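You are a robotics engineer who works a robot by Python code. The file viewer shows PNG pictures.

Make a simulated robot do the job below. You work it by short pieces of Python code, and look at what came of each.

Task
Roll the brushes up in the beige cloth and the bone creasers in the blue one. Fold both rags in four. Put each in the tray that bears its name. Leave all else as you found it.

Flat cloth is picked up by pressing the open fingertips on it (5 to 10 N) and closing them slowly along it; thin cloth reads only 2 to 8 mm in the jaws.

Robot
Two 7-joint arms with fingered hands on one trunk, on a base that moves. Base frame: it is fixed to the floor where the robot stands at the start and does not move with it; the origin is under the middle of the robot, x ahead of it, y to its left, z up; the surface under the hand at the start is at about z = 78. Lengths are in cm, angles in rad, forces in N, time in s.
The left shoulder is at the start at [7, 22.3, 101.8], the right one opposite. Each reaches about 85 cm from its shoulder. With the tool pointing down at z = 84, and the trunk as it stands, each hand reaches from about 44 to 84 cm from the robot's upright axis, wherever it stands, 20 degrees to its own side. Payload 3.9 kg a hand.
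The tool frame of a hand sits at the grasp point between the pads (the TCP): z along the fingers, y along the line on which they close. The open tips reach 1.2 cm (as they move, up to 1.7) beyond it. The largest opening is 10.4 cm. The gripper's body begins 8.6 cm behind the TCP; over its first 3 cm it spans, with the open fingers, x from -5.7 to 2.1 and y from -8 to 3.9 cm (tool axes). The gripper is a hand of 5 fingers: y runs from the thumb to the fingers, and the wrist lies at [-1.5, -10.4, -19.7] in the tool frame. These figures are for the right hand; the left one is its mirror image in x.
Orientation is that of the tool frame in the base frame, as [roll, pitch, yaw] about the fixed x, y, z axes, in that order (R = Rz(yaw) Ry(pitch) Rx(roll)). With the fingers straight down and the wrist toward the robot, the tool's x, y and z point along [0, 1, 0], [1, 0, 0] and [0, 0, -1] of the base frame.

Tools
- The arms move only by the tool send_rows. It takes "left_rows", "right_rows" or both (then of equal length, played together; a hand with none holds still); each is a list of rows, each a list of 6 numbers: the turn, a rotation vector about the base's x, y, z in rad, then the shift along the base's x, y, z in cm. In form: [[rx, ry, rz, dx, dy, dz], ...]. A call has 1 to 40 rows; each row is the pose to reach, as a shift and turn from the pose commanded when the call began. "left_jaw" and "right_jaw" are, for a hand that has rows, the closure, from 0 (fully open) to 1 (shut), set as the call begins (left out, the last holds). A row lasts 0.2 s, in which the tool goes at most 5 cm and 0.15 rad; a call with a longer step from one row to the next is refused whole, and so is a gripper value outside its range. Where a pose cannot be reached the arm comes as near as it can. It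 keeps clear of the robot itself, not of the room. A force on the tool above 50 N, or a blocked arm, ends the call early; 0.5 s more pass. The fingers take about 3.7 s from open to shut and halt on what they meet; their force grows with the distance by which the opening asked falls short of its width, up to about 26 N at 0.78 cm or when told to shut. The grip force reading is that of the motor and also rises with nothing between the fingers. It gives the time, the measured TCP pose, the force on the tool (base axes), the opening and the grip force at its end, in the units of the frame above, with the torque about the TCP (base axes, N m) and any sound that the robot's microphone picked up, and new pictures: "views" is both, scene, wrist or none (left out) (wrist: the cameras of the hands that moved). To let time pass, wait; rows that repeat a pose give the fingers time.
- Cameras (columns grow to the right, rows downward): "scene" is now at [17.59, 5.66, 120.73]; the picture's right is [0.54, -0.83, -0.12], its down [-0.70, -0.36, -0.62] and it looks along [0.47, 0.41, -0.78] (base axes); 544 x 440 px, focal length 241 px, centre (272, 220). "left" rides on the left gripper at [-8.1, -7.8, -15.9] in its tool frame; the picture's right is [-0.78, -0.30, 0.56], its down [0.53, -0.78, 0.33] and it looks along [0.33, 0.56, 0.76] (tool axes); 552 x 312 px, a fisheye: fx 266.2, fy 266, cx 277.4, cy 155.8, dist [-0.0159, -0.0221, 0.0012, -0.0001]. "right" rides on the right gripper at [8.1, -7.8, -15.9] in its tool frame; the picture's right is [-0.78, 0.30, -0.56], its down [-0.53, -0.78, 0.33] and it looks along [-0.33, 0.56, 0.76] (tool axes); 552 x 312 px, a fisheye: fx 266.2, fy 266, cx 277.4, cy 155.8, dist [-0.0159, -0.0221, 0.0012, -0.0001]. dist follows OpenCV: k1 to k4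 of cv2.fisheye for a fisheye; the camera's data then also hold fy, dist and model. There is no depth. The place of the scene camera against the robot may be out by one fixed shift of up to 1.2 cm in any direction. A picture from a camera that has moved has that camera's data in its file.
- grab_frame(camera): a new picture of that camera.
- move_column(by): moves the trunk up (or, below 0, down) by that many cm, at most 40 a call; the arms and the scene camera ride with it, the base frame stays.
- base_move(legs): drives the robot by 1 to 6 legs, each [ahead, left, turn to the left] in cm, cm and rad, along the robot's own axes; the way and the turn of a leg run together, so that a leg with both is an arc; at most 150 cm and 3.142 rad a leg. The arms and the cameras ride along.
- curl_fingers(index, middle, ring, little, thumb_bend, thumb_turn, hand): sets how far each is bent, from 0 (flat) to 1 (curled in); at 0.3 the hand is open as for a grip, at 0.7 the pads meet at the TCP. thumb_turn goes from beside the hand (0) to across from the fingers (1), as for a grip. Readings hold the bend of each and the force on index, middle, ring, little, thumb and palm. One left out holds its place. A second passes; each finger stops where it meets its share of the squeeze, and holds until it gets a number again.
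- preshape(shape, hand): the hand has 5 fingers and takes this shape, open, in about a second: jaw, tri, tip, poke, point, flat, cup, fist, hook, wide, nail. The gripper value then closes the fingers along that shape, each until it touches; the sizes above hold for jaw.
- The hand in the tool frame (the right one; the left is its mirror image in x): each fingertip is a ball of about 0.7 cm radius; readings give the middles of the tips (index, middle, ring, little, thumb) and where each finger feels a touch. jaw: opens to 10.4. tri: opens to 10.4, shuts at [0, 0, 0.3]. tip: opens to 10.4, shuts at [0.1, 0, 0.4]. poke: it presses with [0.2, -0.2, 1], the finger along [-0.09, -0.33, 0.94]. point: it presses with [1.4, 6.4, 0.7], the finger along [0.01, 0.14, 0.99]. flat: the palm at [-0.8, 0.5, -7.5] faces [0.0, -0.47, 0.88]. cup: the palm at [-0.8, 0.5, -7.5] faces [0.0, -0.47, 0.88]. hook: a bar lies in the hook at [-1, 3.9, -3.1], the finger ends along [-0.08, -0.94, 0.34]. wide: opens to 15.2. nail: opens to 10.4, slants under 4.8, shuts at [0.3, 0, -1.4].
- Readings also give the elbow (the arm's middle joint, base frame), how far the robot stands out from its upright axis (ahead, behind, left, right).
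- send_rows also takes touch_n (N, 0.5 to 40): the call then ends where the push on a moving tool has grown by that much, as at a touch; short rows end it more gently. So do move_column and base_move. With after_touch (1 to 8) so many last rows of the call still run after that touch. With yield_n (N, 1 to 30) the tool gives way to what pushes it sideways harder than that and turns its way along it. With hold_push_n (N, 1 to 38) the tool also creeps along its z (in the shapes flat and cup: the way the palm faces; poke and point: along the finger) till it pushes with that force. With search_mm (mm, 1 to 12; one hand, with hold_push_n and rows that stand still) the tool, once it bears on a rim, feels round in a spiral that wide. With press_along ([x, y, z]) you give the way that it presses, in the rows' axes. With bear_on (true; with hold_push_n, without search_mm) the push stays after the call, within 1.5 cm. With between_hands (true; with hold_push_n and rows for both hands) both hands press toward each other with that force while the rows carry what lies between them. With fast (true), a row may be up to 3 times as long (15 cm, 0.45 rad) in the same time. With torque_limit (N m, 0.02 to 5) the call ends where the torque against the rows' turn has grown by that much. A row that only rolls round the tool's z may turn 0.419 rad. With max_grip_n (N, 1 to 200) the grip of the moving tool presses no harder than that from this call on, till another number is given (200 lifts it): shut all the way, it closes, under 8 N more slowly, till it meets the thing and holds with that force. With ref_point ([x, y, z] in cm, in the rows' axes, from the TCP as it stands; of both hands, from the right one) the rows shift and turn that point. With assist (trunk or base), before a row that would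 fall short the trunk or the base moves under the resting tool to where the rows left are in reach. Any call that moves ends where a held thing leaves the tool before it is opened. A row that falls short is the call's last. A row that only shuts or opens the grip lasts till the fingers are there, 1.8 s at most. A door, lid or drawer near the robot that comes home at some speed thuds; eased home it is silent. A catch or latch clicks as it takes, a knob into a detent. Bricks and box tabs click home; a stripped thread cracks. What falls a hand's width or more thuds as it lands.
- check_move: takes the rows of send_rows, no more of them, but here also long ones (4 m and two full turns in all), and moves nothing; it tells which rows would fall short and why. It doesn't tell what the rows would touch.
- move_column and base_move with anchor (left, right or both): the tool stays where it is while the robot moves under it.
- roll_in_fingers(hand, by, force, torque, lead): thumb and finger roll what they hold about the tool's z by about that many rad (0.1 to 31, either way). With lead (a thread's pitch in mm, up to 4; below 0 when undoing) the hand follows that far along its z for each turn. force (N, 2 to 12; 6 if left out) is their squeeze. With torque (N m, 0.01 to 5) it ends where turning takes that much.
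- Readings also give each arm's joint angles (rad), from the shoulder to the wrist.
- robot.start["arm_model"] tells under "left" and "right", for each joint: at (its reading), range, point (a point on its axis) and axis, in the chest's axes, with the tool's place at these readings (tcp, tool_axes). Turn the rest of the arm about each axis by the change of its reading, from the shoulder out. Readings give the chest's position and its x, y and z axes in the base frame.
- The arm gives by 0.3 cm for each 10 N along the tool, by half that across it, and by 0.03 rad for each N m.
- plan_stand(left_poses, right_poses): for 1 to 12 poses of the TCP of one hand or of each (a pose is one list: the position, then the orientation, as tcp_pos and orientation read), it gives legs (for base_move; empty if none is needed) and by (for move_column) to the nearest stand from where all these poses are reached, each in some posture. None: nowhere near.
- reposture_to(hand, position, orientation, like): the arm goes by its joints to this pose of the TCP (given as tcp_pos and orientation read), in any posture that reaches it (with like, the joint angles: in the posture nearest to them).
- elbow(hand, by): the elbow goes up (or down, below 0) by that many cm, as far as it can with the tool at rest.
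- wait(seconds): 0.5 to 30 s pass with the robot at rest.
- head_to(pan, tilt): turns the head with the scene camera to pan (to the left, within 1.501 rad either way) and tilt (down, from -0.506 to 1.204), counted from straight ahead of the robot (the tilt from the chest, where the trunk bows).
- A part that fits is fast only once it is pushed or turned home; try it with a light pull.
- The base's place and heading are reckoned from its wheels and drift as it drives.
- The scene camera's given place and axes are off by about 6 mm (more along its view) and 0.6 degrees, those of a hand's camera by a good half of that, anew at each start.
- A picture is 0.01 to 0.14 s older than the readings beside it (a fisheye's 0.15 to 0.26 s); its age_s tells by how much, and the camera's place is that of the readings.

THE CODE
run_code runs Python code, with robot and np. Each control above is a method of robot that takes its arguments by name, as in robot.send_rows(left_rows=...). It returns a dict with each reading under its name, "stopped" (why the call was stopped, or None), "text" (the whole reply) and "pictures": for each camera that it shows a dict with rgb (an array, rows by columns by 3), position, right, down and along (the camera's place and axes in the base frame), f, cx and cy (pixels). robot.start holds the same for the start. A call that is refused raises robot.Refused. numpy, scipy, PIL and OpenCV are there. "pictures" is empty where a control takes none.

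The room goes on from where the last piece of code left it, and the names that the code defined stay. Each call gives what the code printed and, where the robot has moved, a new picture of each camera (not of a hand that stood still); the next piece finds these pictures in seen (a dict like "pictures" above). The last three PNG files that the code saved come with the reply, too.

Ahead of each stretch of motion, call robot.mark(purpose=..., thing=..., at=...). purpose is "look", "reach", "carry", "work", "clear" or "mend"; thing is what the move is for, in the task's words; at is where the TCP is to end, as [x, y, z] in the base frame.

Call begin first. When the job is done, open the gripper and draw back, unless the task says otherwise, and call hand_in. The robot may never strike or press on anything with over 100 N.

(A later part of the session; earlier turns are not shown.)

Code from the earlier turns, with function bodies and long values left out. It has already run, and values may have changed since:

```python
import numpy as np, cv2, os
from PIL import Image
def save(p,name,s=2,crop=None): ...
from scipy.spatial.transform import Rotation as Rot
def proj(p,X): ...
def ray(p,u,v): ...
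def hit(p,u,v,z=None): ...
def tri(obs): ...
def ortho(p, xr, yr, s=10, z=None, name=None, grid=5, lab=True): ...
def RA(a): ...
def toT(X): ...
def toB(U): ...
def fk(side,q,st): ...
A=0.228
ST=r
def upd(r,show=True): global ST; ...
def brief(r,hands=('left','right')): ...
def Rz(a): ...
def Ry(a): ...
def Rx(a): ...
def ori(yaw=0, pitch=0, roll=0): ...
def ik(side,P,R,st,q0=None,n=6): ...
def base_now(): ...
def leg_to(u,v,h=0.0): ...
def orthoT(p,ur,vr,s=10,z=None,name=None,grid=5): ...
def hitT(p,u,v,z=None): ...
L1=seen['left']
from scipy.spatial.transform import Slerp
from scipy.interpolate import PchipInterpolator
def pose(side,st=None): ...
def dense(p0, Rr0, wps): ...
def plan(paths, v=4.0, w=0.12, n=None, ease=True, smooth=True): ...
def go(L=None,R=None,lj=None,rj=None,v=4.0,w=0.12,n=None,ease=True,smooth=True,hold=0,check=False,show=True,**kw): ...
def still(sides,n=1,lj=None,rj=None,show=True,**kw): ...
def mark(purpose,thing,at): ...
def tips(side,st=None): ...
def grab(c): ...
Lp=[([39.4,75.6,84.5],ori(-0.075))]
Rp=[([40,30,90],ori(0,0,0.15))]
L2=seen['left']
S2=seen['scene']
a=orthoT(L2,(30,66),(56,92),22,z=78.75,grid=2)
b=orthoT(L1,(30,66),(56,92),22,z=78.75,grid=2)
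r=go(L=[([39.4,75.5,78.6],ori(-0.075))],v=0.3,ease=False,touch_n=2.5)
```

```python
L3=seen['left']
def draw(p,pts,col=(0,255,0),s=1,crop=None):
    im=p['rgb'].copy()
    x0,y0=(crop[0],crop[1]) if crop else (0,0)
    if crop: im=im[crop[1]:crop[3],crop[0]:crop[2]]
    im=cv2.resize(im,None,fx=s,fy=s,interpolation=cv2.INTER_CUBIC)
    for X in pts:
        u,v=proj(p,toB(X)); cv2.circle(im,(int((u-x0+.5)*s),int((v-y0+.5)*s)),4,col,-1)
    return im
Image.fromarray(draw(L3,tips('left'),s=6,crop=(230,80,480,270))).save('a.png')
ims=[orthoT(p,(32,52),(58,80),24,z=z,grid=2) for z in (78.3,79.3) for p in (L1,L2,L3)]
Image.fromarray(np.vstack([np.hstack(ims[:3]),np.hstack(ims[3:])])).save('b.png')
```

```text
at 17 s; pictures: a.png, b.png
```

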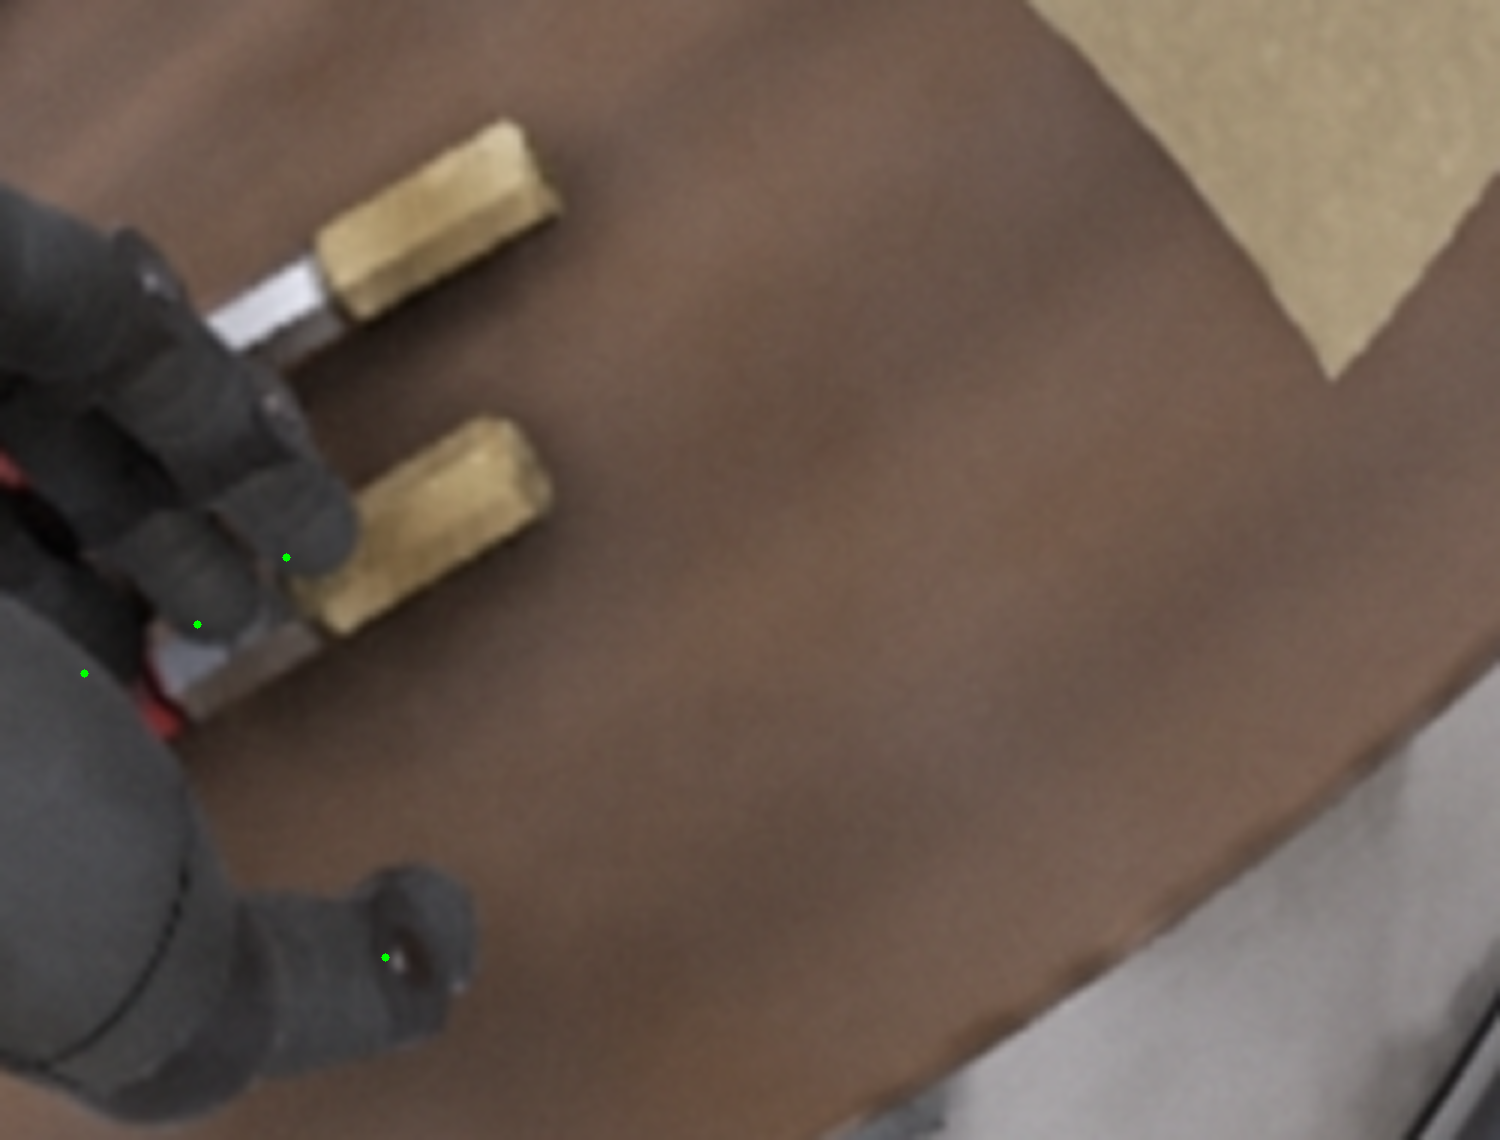

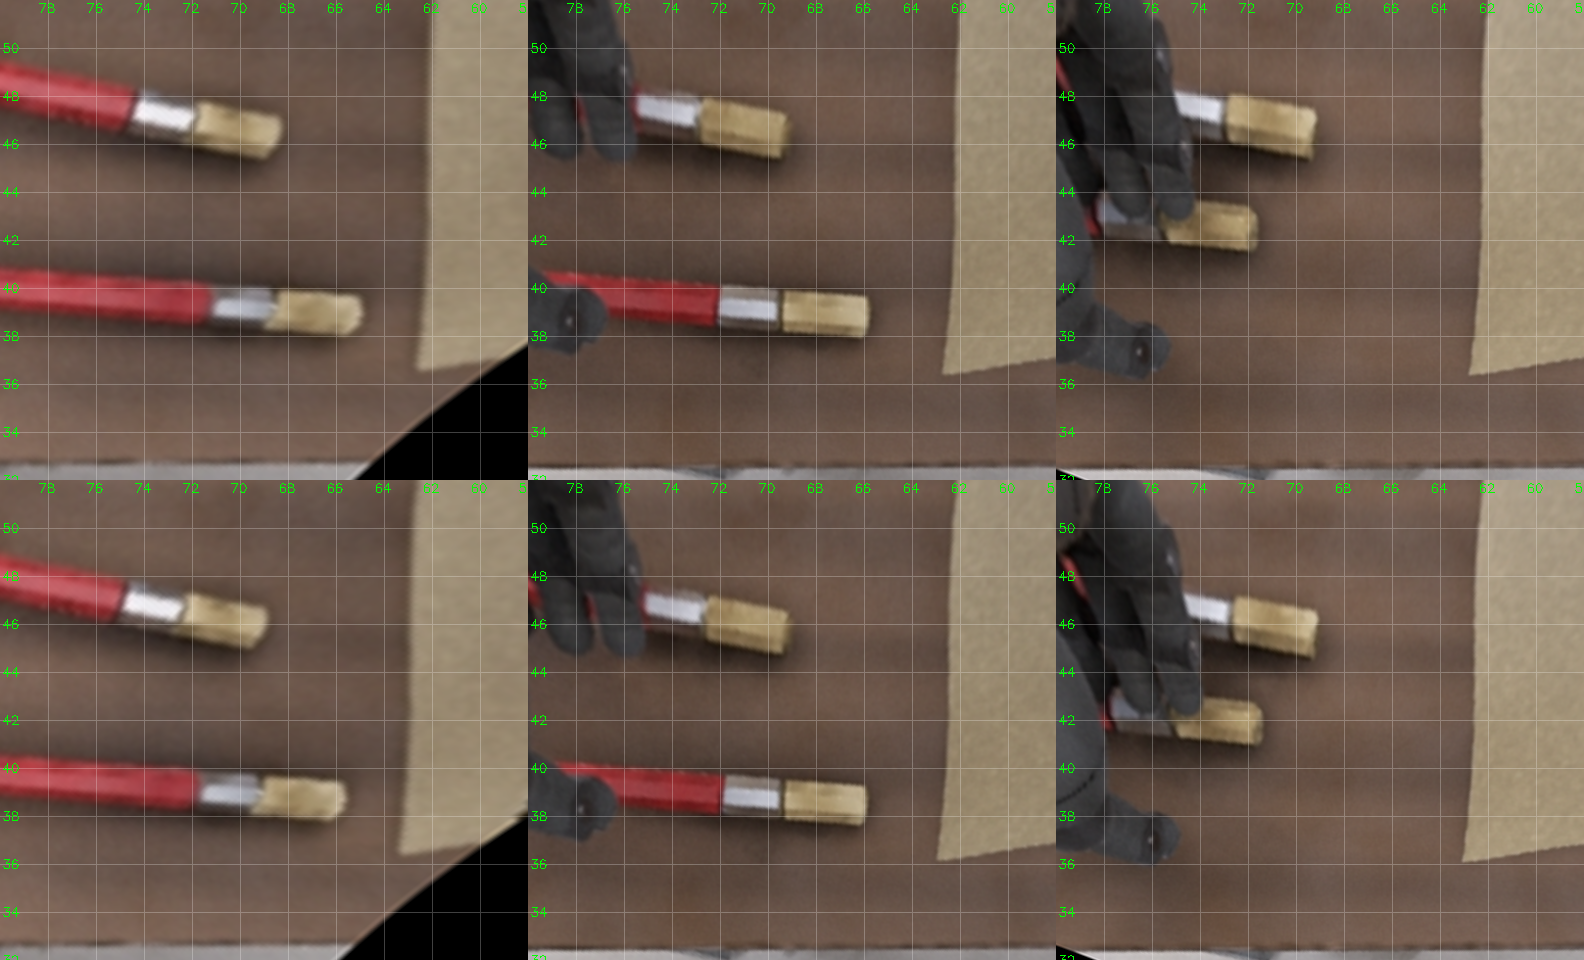

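```python
S3=grab('scene');L4=grab('left');R3=grab('right')
save(S3,'a.png',10,(170,180,300,290))
save(L4,'b.png',3)
print(r['text'])
save(R3,'c.png',3)
```

```text
time_s: 17.4
left_tcp_pos: [21.36, 82.49, 80.67]
left_orientation: [-3.14, 0.0, 1.721]
left_force: [0.1, -0.1, 0.1]
left_wrist_torque: [0.02, 0.0, 0.0]
left_opening: 3.93
left_grip_force: 0.0
left_shape: jaw
left_bend: [0.55, 0.55, 0.55, 0.55, 0.55, 1.0]
left_finger forces: [0.1, 0.1, 0.0, 0.1, 0.0, 0.0]
left_fingertips: [[-0.6, 2.77, 0.37], [1.02, 2.71, 0.44], [2.71, 2.75, -0.01], [4.25, 2.92, -1.2], [0.0, -2.67, 0.38]]
left_joint angles: [0.082, 0.585, -0.232, 2.082, 0.379, -1.323, 0.389]
left_elbow: [-17.5, 88.6, 91.6]
right_tcp_pos: [32.14, 38.09, 90.04]
right_orientation: [-3.138, -0.15, 1.799]
right_force: [0.3, 0.3, -0.2]
right_wrist_torque: [-0.02, 0.04, 0.0]
right_opening: 5.71
right_grip_force: 0.1
right_shape: jaw
right_bend: [0.48, 0.48, 0.48, 0.48, 0.48, 1.0]
right_finger forces: [0.0, 0.1, 0.0, 0.0, 0.0, 0.0]
right_fingertips: [[0.55, 3.49, 0.39], [-1.04, 3.64, 0.41], [-2.67, 3.68, 0.07], [-4.3, 3.83, -1.19], [0.03, -3.66, 0.26]]
right_joint angles: [1.775, 1.056, -2.143, 2.229, -2.464, 0.92, -1.543]
right_elbow: [16.8, 4.2, 121.1]
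left joints allow a turn about the tool's z of: [3.84, -1.571]
trunk travel left (down, up): [-30.6, 8.6]
robot x, y, heading: [-13.34, 48.26, 0.229]
stands out: [49.0, 36.0, 48.0, 57.0]
chest position: [-15.58, 47.88, 119.11]
chest axes: [[0.9731, 0.2288, -0.0284], [-0.2289, 0.9735, 0.0002], [0.0277, 0.0063, 0.9996]]
head pan, tilt: [0.302, 0.852]
stopped in row 4 (left hand): the force on the tool changed by as much as was asked; the commanded pose now lies on the row's line, as far along as the tool got
at 17 s; pictures: a.png, b.png, c.png
```

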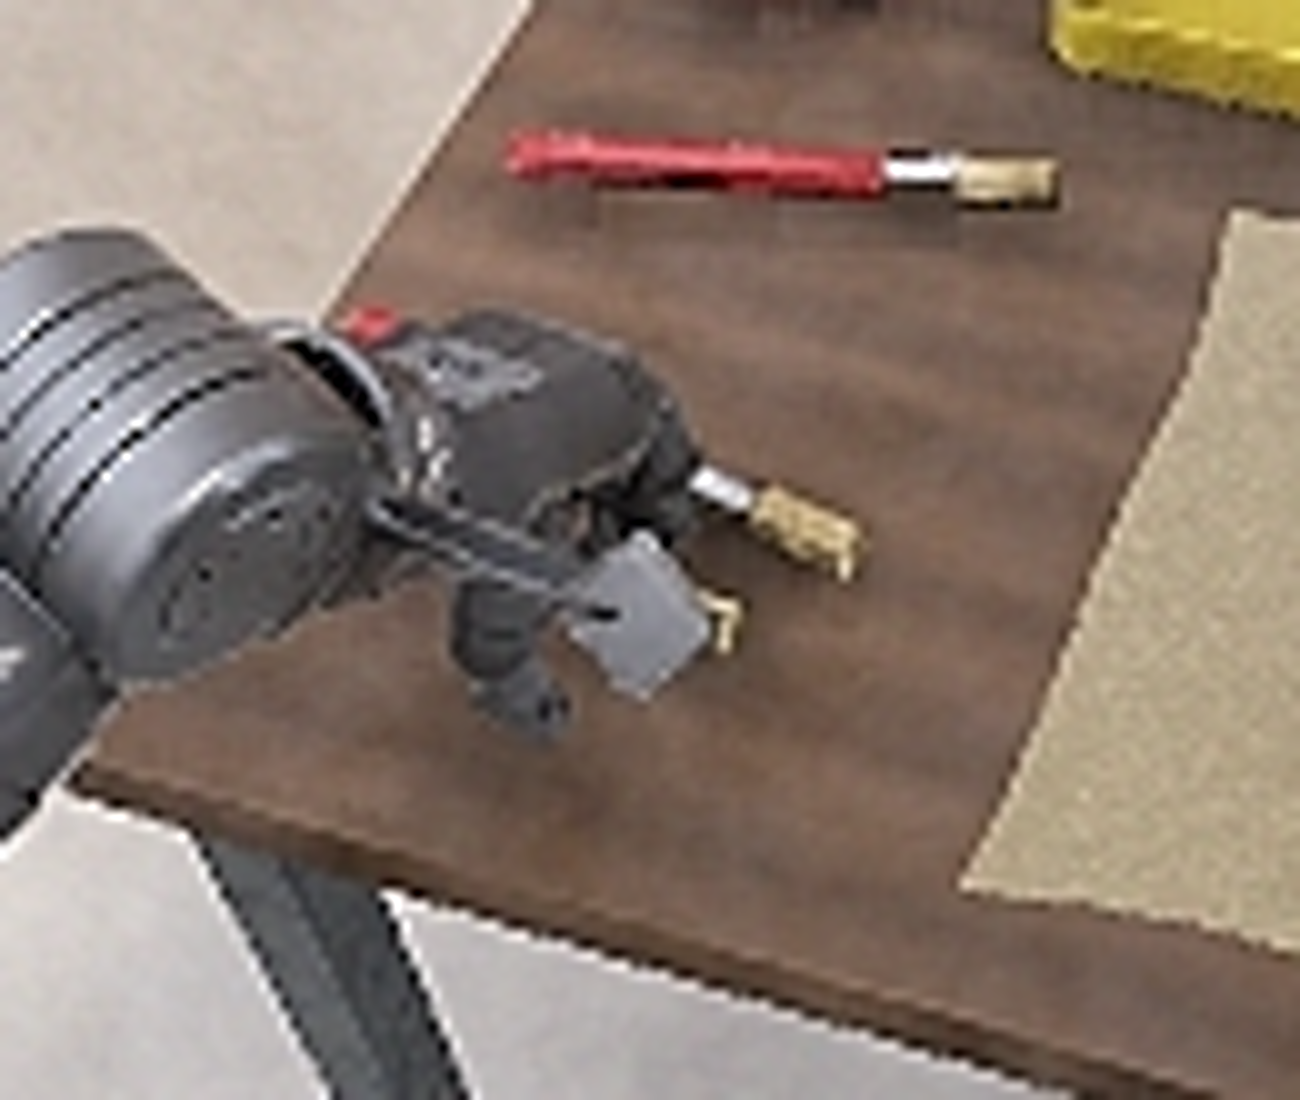

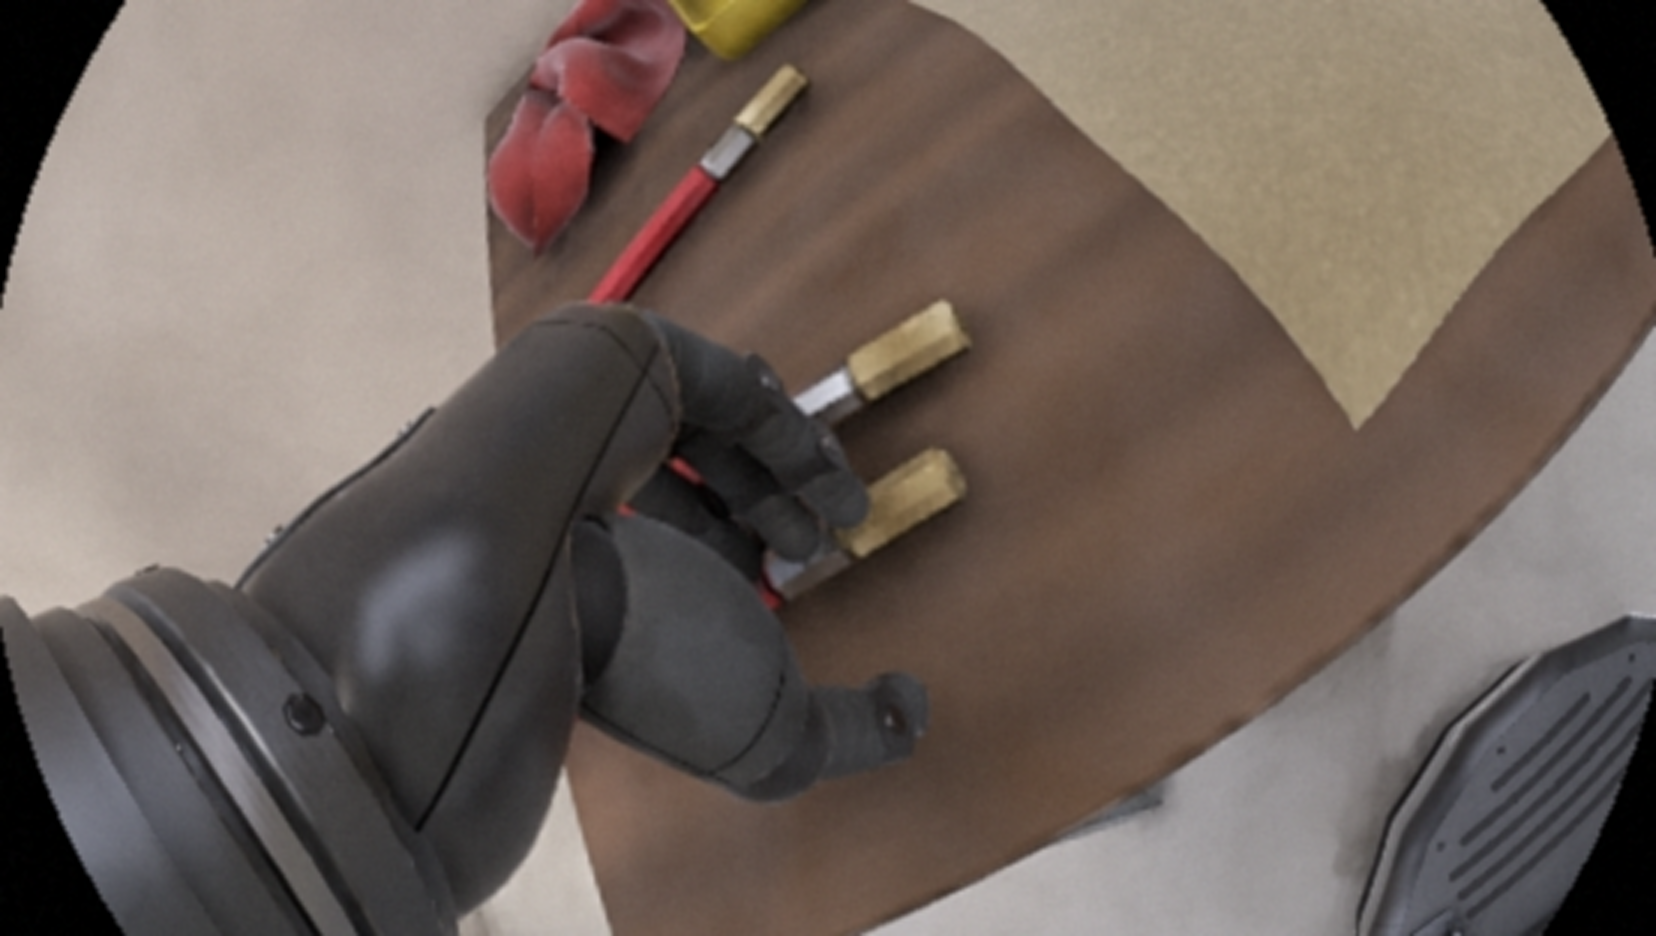

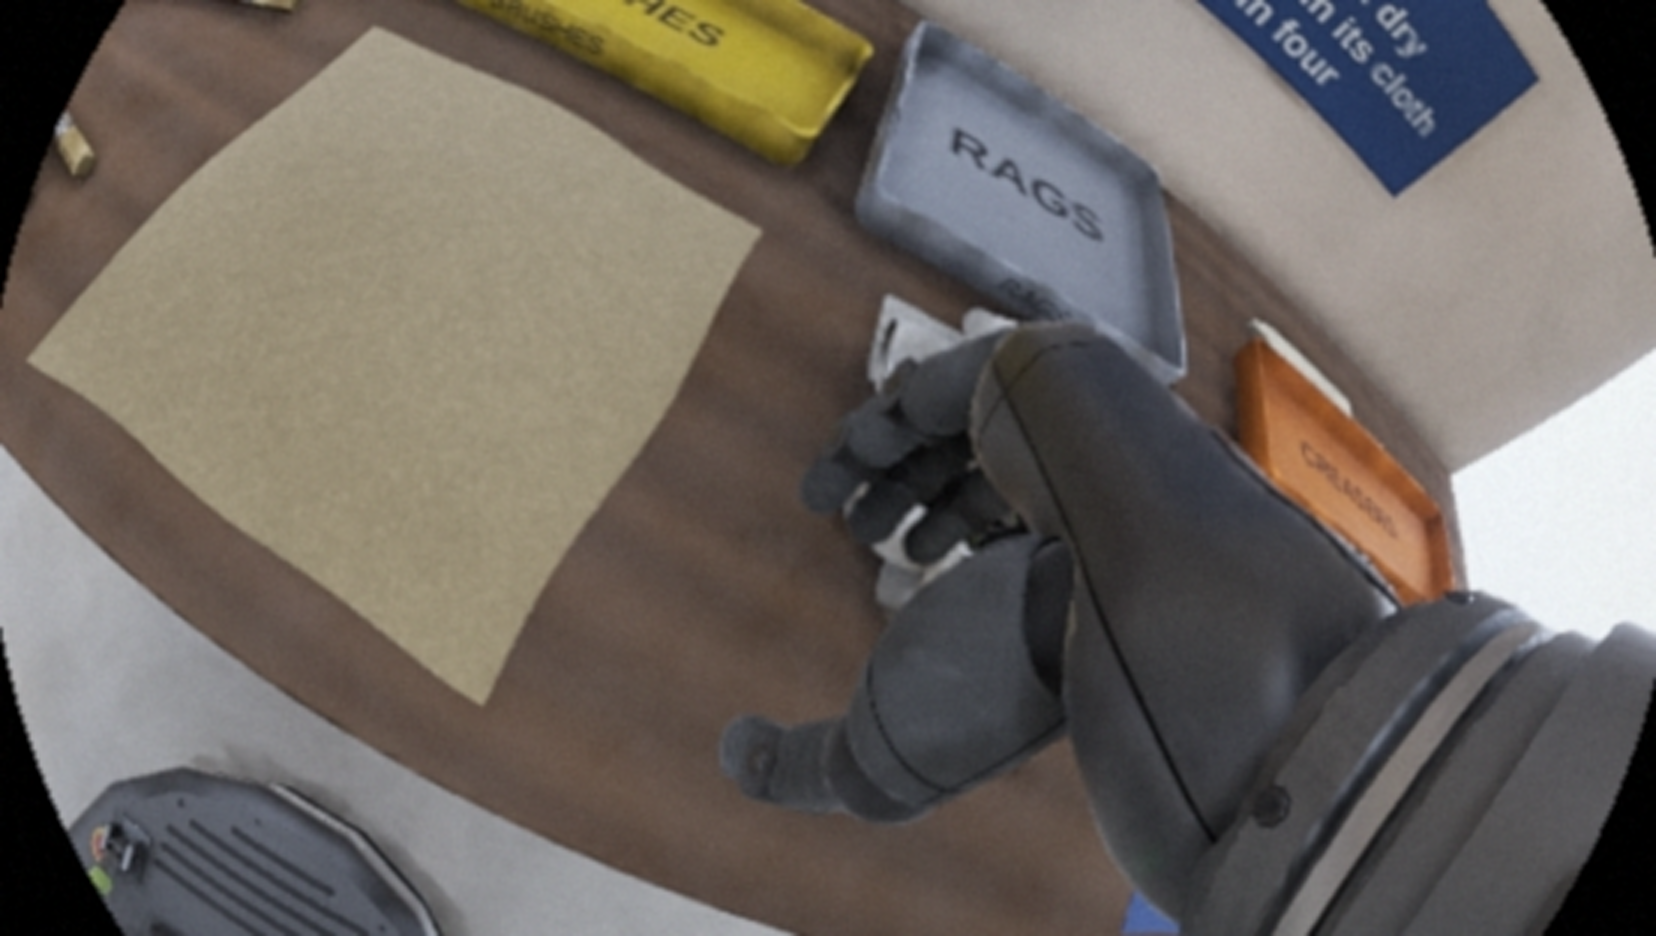

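```python
mark('mend','the brushes',[43.0,81.0,82.2])
r=go(L=[([39.9,76.2,82.3],ori(-0.075)),([43.0,81.0,82.3],ori(-0.09))],v=2.5,lj=0.66)
L3=seen['left'] if False else grab('left')
a=orthoT(L3,(32,56),(62,92),30,z=78.8,grid=2);Image.fromarray(a).save('a.png')
```

```text
t 18.8 stopped: None
  left T [42.97 81.04 82.37] F [ 0.2 -0.1  0.2] open 3.6 gf 0.0 ff [0.0, 0.0, 0.1, 0.0, 0.0, 0.1] q [ 0.16  0.67 -0.15  1.95  0.55 -1.28  0.27] elb [ 5. 93. 94.]
at 19 s; pictures: scene, left, a.png
```

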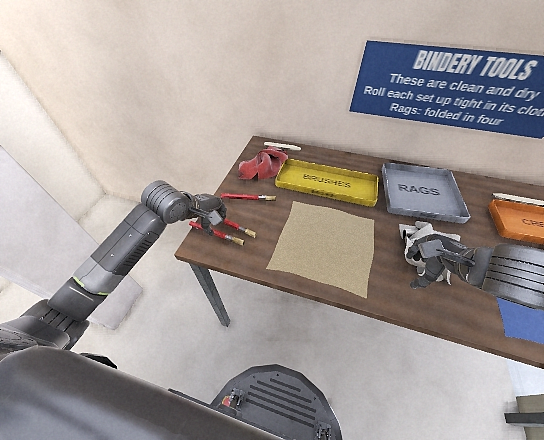

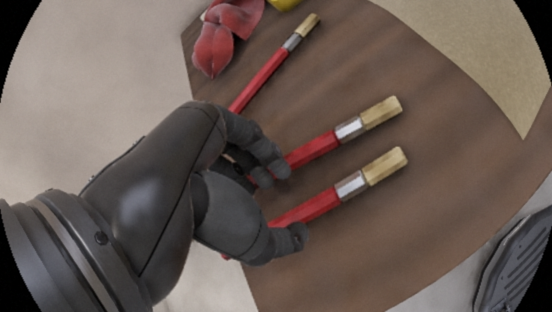

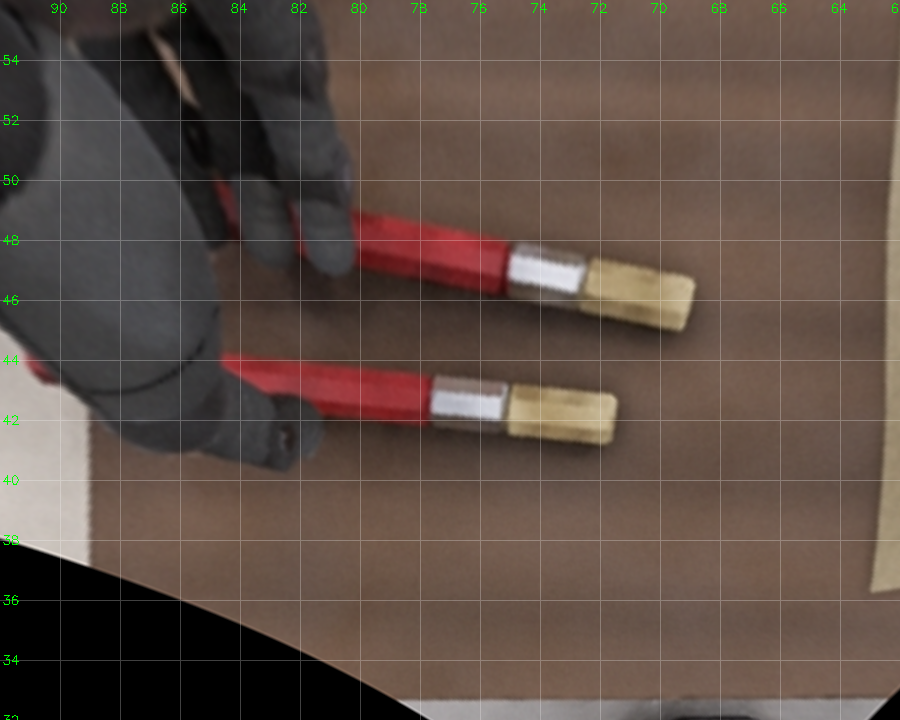

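```python
mark('reach','the brushes',[42.95,81.0,79.2])
r=go(L=[([42.95,81.0,78.5],ori(-0.09))],v=0.4,ease=False,touch_n=2.5)
print(tips('left').round(2))
```

```text
t 21.3 stopped: stopped in row 10 (left hand): the force on the tool changed by as much as was asked; the commanded pose now lies on the row's line, as far along as the tool got
  left T [43.04 80.94 79.2 ] F [0.2 0.1 0.3] open 3.6 gf 0.0 ff [0.0, 0.0, 0.0, 0.0, 0.1, 0.1] q [ 0.14  0.64 -0.18  1.89  0.52 -1.2   0.26] elb [ 4. 92. 93.]
[[45.34 80.16 78.77]
 [45.6  81.79 78.8 ]
 [45.75 83.38 79.14]
 [46.14 84.99 80.32]
 [40.57 81.22 78.86]]
at 21 s; pictures: scene, left
```

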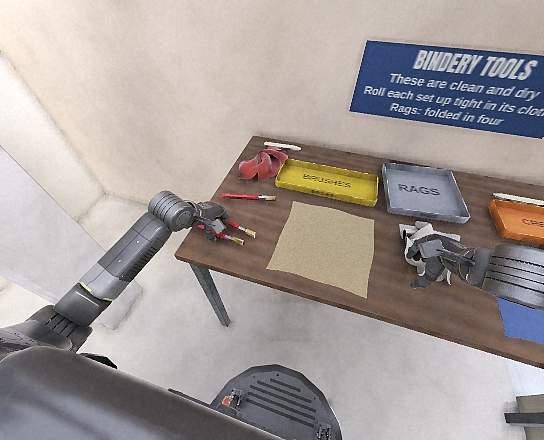

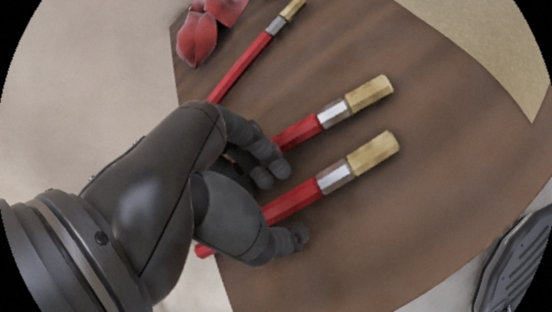

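```python
r=still(['left'],1,lj=1.0,max_grip_n=10)
print(tips('left').round(2))
mark('carry','the brushes',[45.0,49.6,79.4])
r=go(L=[([43.0,80.9,82.5],ori(-0.07)),([44.5,62,84.5],ori(-0.02)),([45.0,49.6,81.5],ori(0))],v=[2,4,3])
L3=grab('left')
a=orthoT(L3,(32,66),(30,70),26,z=81.1,grid=2);Image.fromarray(a).save('a.png')
```

```text
t 23.4 stopped: None
  left T [42.95 80.99 79.19] F [0.2 0.1 1.2] open 1.06 gf 9.7 ff [6.2, 2.5, 1.4, 0.0, 9.8, 0.1] q [ 0.13  0.64 -0.18  1.89  0.52 -1.2   0.26] elb [ 4. 92. 93.]
[[43.86 80.3  78.87]
 [44.04 82.08 78.89]
 [44.08 83.68 79.09]
 [44.03 85.08 80.43]
 [41.5  81.05 78.88]]
t 26.7 stopped: None
  left T [45.02 49.53 81.48] F [ 0.   0.2 -0.3] open 1.02 gf 10.3 ff [5.8, 2.5, 1.2, 0.0, 9.5, 0.0] q [ 0.57  0.1  -0.87  1.7  -0.01 -1.56  0.88] elb [18. 74. 92.]
at 27 s; pictures: scene, left, a.png
```

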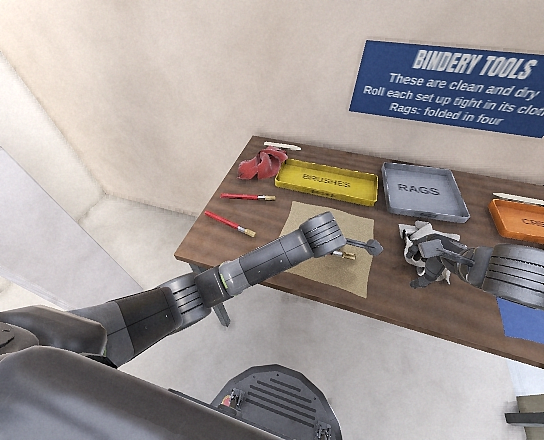

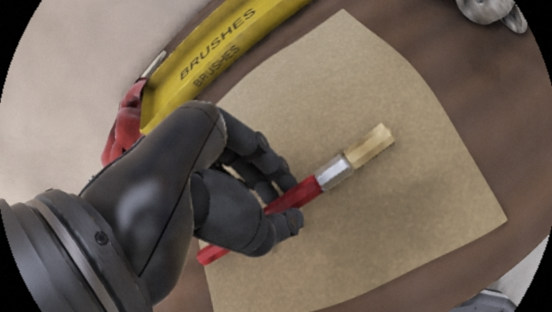

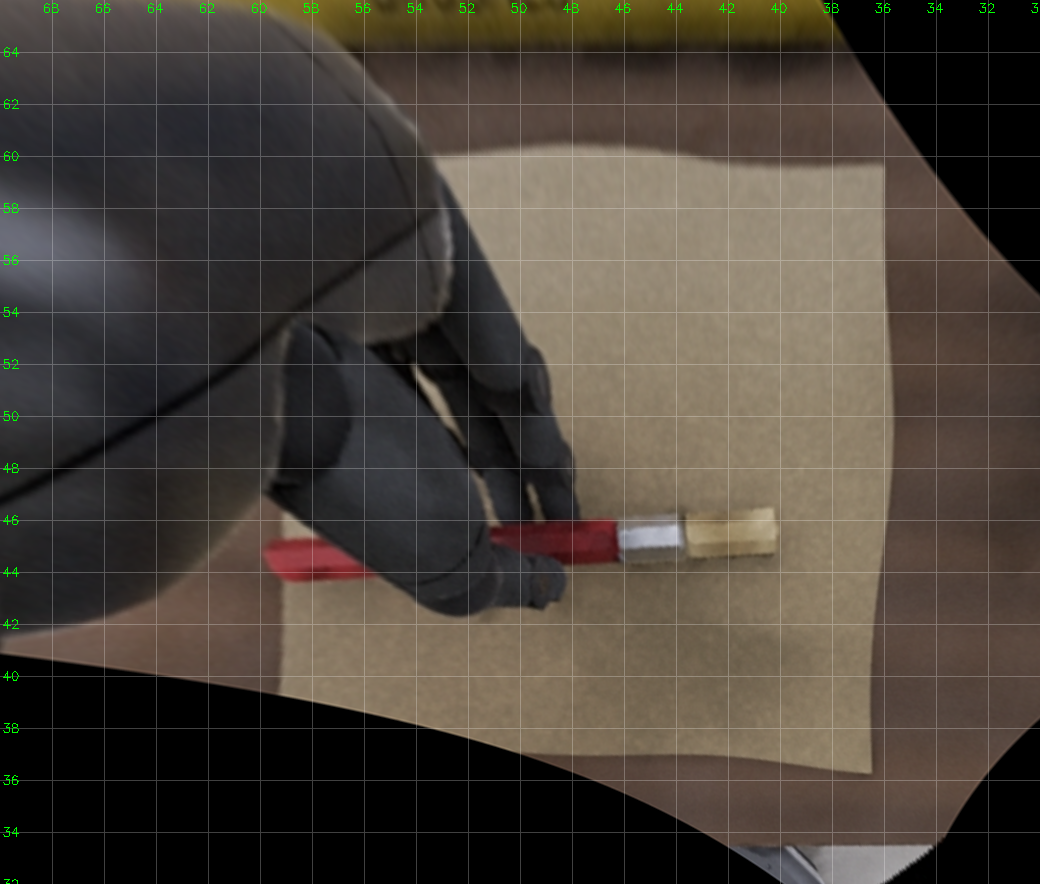

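```python
r=go(L=[([45.0,49.5,79.9],ori(-0.058))],v=1.0,show=False)
r=go(L=[([45.0,49.5,79.0],ori(-0.058))],v=0.25,ease=False,touch_n=2.0)
mark('clear','the brushes',[45,49.5,83])
r=still(['left'],2,lj=0.7)
mark('reach','the brushes',[47.9,78.5,82.3])
r=go(L=[([45,49.8,83],ori(-0.058)),([46.5,66,84.5],ori(-0.12)),([47.9,78.5,82.5],ori(-0.15))],v=[2.5,4.5,3],lj=0.66)
L3=grab('left')
a=orthoT(L3,(32,70),(36,92),24,z=78.8,grid=2);Image.fromarray(a).save('a.png')
```

```text
t 29.4 stopped: stopped in row 4 (left hand): the force on the tool changed by as much as was asked; the commanded pose now lies on the row's line, as far along as the tool got
  left T [45.02 49.48 79.2 ] F [ 0.1 -0.2  0.4] open 1.02 gf 10.2 ff [6.2, 2.8, 1.3, 0.0, 9.7, 0.0] q [ 0.54  0.12 -0.88  1.67 -0.01 -1.46  0.85] elb [17. 75. 91.]
t 31.2 stopped: None
  left T [44.91 49.55 79.2 ] F [ 0.2 -0.1  0.2] open 3.2 gf 0.1 ff [0.0, 0.1, 0.0, 0.0, 0.0, 0.0] q [ 0.54  0.13 -0.88  1.68 -0.01 -1.46  0.85] elb [17. 75. 91.]
t 34.7 stopped: None
  left T [47.92 78.54 82.5 ] F [-0.2 -0.4  0.2] open 3.23 gf 0.0 ff [0.0, 0.0, 0.0, 0.0, 0.0, 0.0] q [ 0.43  0.74 -0.45  1.78  0.63 -1.19  0.35] elb [11. 94. 97.]
at 35 s; pictures: scene, left, a.png
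```

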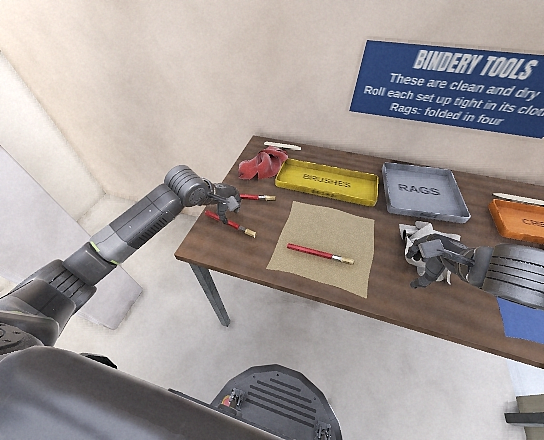

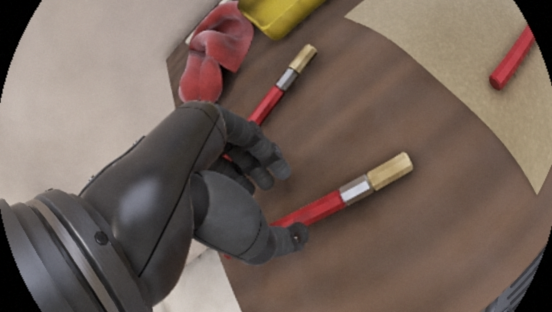

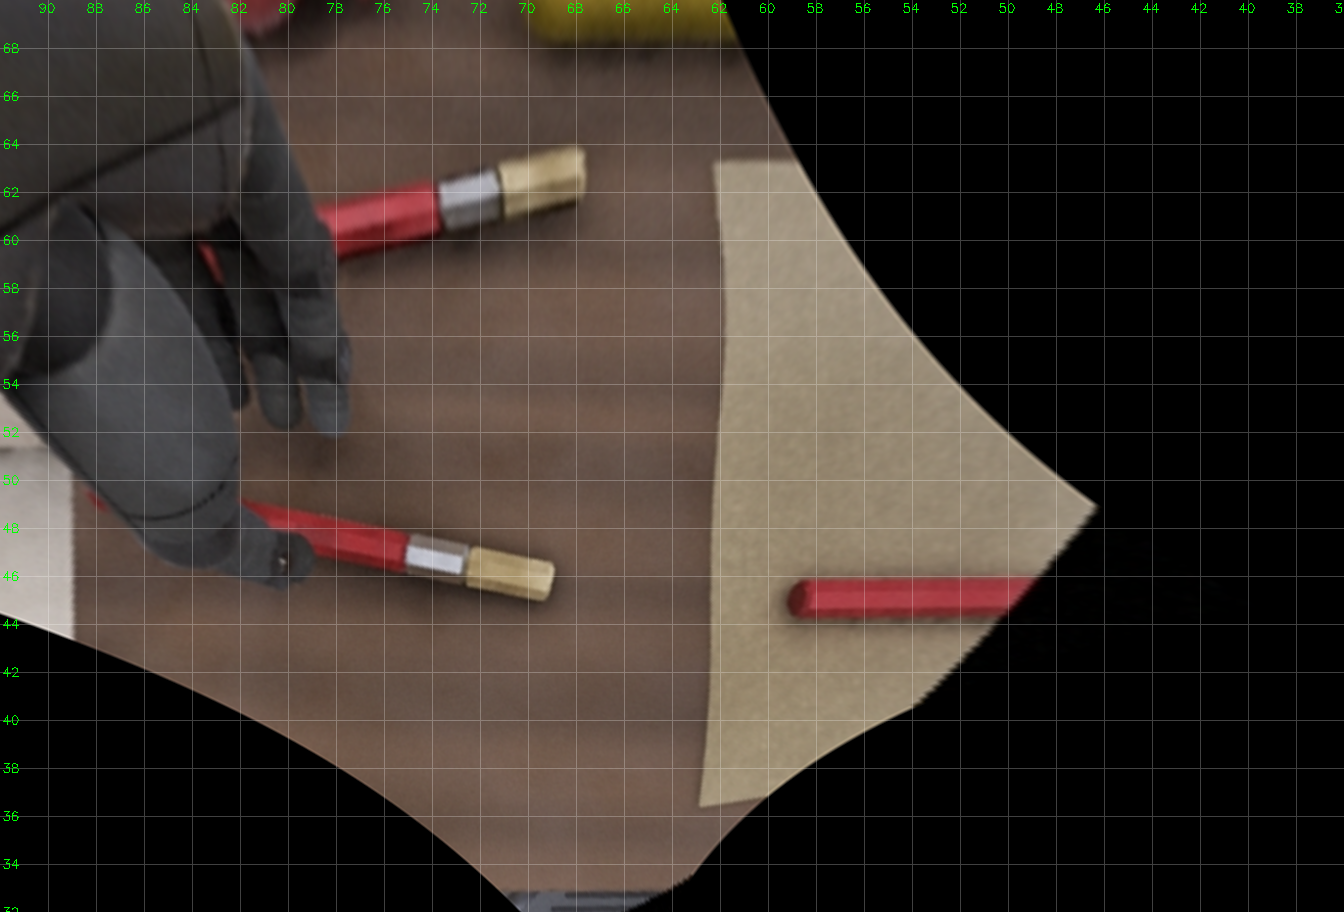

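```python
mark('reach','the brushes',[47.75,78.5,79.25])
r=go(L=[([47.75,78.5,79.28],ori(-0.24))],v=1.0)
L3=grab('left')
a=orthoT(L3,(38,58),(62,92),24,z=78.8,grid=2);Image.fromarray(a).save('a.png')
```

```text
t 36.6 stopped: None
  left T [47.71 78.39 79.27] F [0.1 0.1 0. ] open 3.23 gf 0.1 ff [0.1, 0.0, 0.0, 0.0, 0.1, 0.0] q [ 0.39  0.74 -0.47  1.72  0.68 -1.07  0.23] elb [10. 94. 96.]
at 37 s; pictures: scene, left, a.png
```

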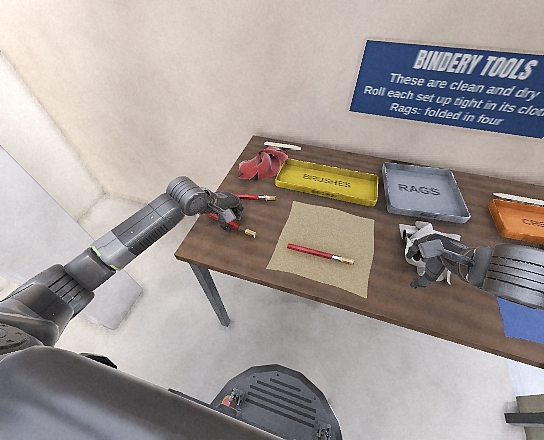

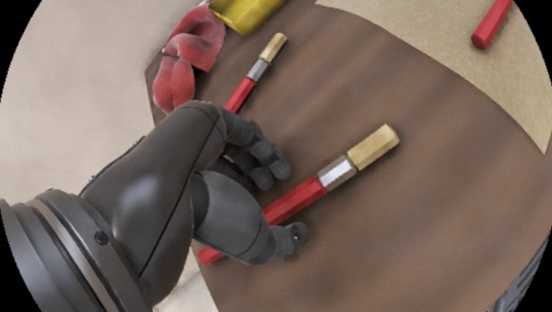

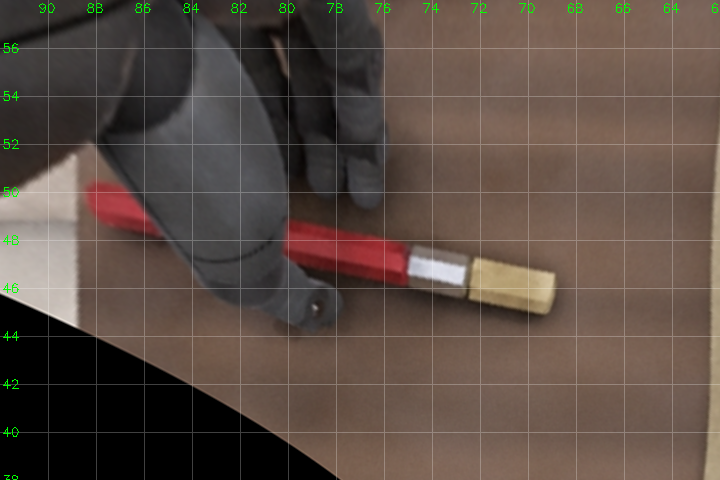

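```python
r=still(['left'],1,lj=1.0,max_grip_n=10)
mark('carry','the brushes',[47.1,49.5,80.0])
r=go(L=[([47.8,78.2,82.3],ori(-0.22,0.05)),([47.4,62,84.0],ori(-0.12,0.3)),([47.2,49.5,81.6],ori(-0.05,0.5))],v=[2,4,3])
L3=grab('left')
a=orthoT(L3,(36,60),(34,66),26,z=81.2,grid=2);b=orthoT(L3,(36,60),(34,66),26,z=78.8,grid=2);Image.fromarray(np.hstack([a,b])).save('a.png')
print(tips('left').round(2))
```

```text
t 38.2 stopped: None
  left T [47.72 78.39 79.27] F [0.3 0.1 0.1] open 0.89 gf 10.2 ff [5.4, 2.6, 2.2, 0.0, 9.6, 0.0] q [ 0.39  0.74 -0.47  1.72  0.68 -1.07  0.22] elb [10. 94. 96.]
t 41.5 stopped: None
  left T [47.2  49.47 81.55] F [ 0.3  0.1 -0.2] open 0.92 gf 10.1 ff [5.8, 2.2, 1.7, 0.0, 9.4, 0.0] q [ 0.93  0.04 -0.92  1.18  0.6  -1.66  0.76] elb [ 26.  72. 100.]
[[48.18 48.93 80.53]
 [48.12 50.46 80.69]
 [48.   52.09 81.28]
 [48.82 53.56 82.18]
 [45.98 49.38 81.84]]
at 41 s; pictures: scene, left, a.png
```

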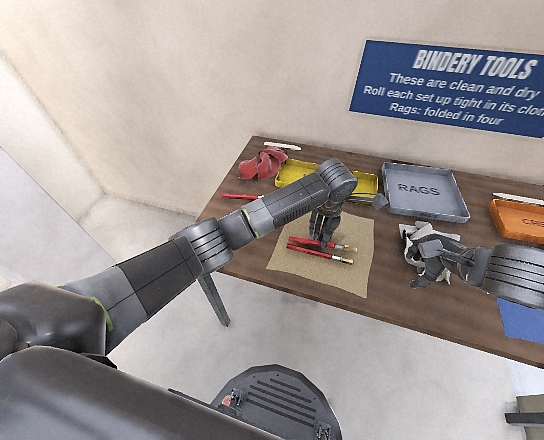

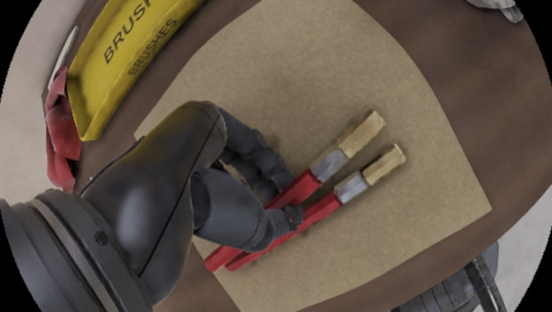

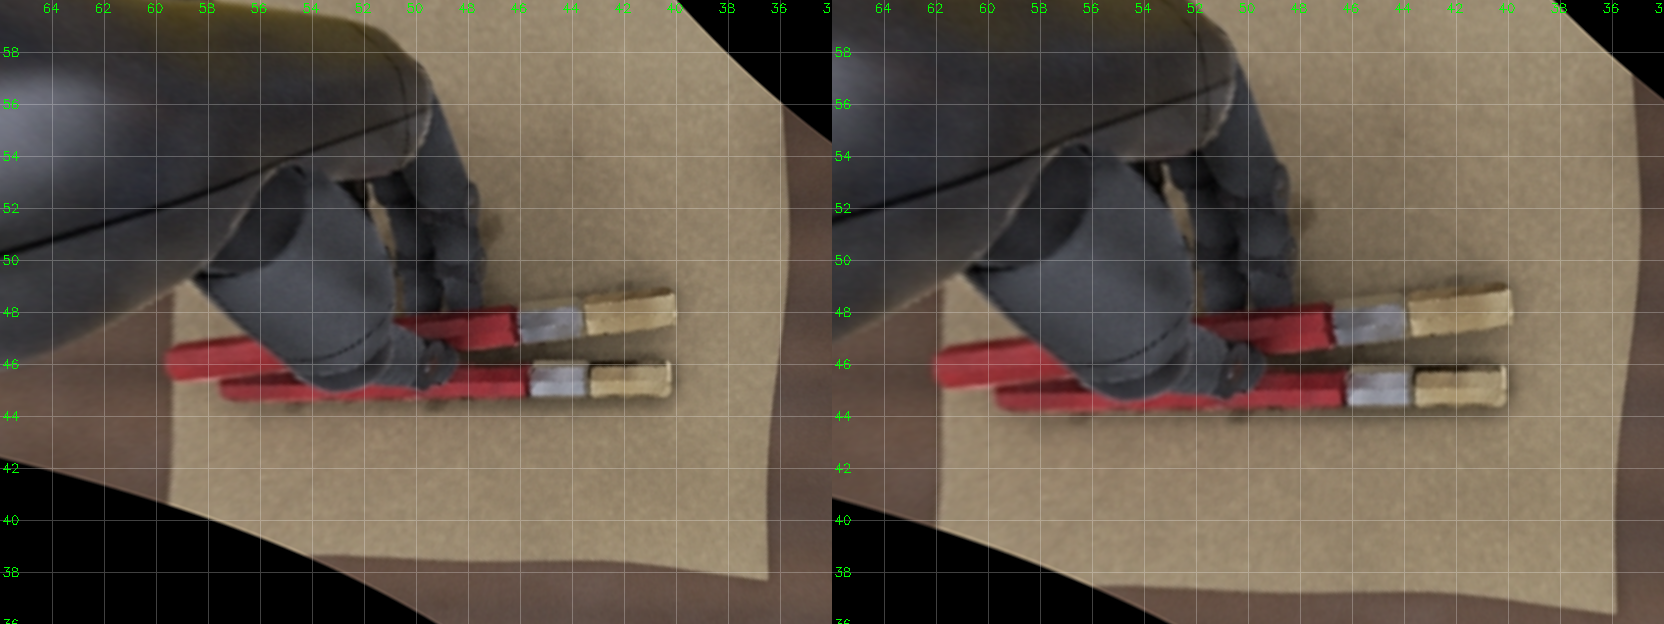

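```python
r=go(L=[([47.0,49.5,80.0],ori(-0.14,0.5))],v=0.5)
mark('clear','the brushes',[47.3,49.5,83.5])
r=still(['left'],2,lj=0.78)
mark('reach','the brushes',[60.6,77.2,82.3])
r=go(L=[([47.6,49.7,83.3],ori(-0.12,0.45)),([54.5,65,85],ori(0.02,0.2)),([60.6,77.2,82.5],ori(0.17,0))],v=[2,4.5,3],lj=0.66)
L3=grab('left')
a=orthoT(L3,(38,72),(50,92),24,z=78.8,grid=2);Image.fromarray(a).save('a.png')
R3=grab('right');orthoT(R3,(32,66),(30,68),24,z=78.8,grid=2,name='b.png');
```

```text
t 43.3 stopped: None
  left T [47.   49.53 80.04] F [ 0.5  0.1 -0.2] open 0.82 gf 9.6 ff [6.1, 2.4, 1.5, 0.0, 9.6, 0.0] q [ 0.92  0.04 -0.94  1.16  0.61 -1.61  0.67] elb [26. 72. 99.]
t 44.9 stopped: None
  left T [47.   49.52 80.05] F [0.4 0.  0.2] open 2.05 gf 0.0 ff [0.1, 0.0, 0.0, 0.0, 0.1, 0.0] q [ 0.92  0.04 -0.94  1.16  0.61 -1.61  0.67] elb [26. 72. 99.]
t 48.9 stopped: None
  left T [60.62 77.28 82.54] F [ 0.1 -0.1  0. ] open 3.1 gf 0.1 ff [0.1, 0.0, 0.0, 0.1, 0.0, 0.0] q [ 0.84  0.52 -0.72  1.26  0.47 -1.15  0.63] elb [ 22.  88. 100.]
at 49 s; pictures: scene, left, a.png, b.png
```

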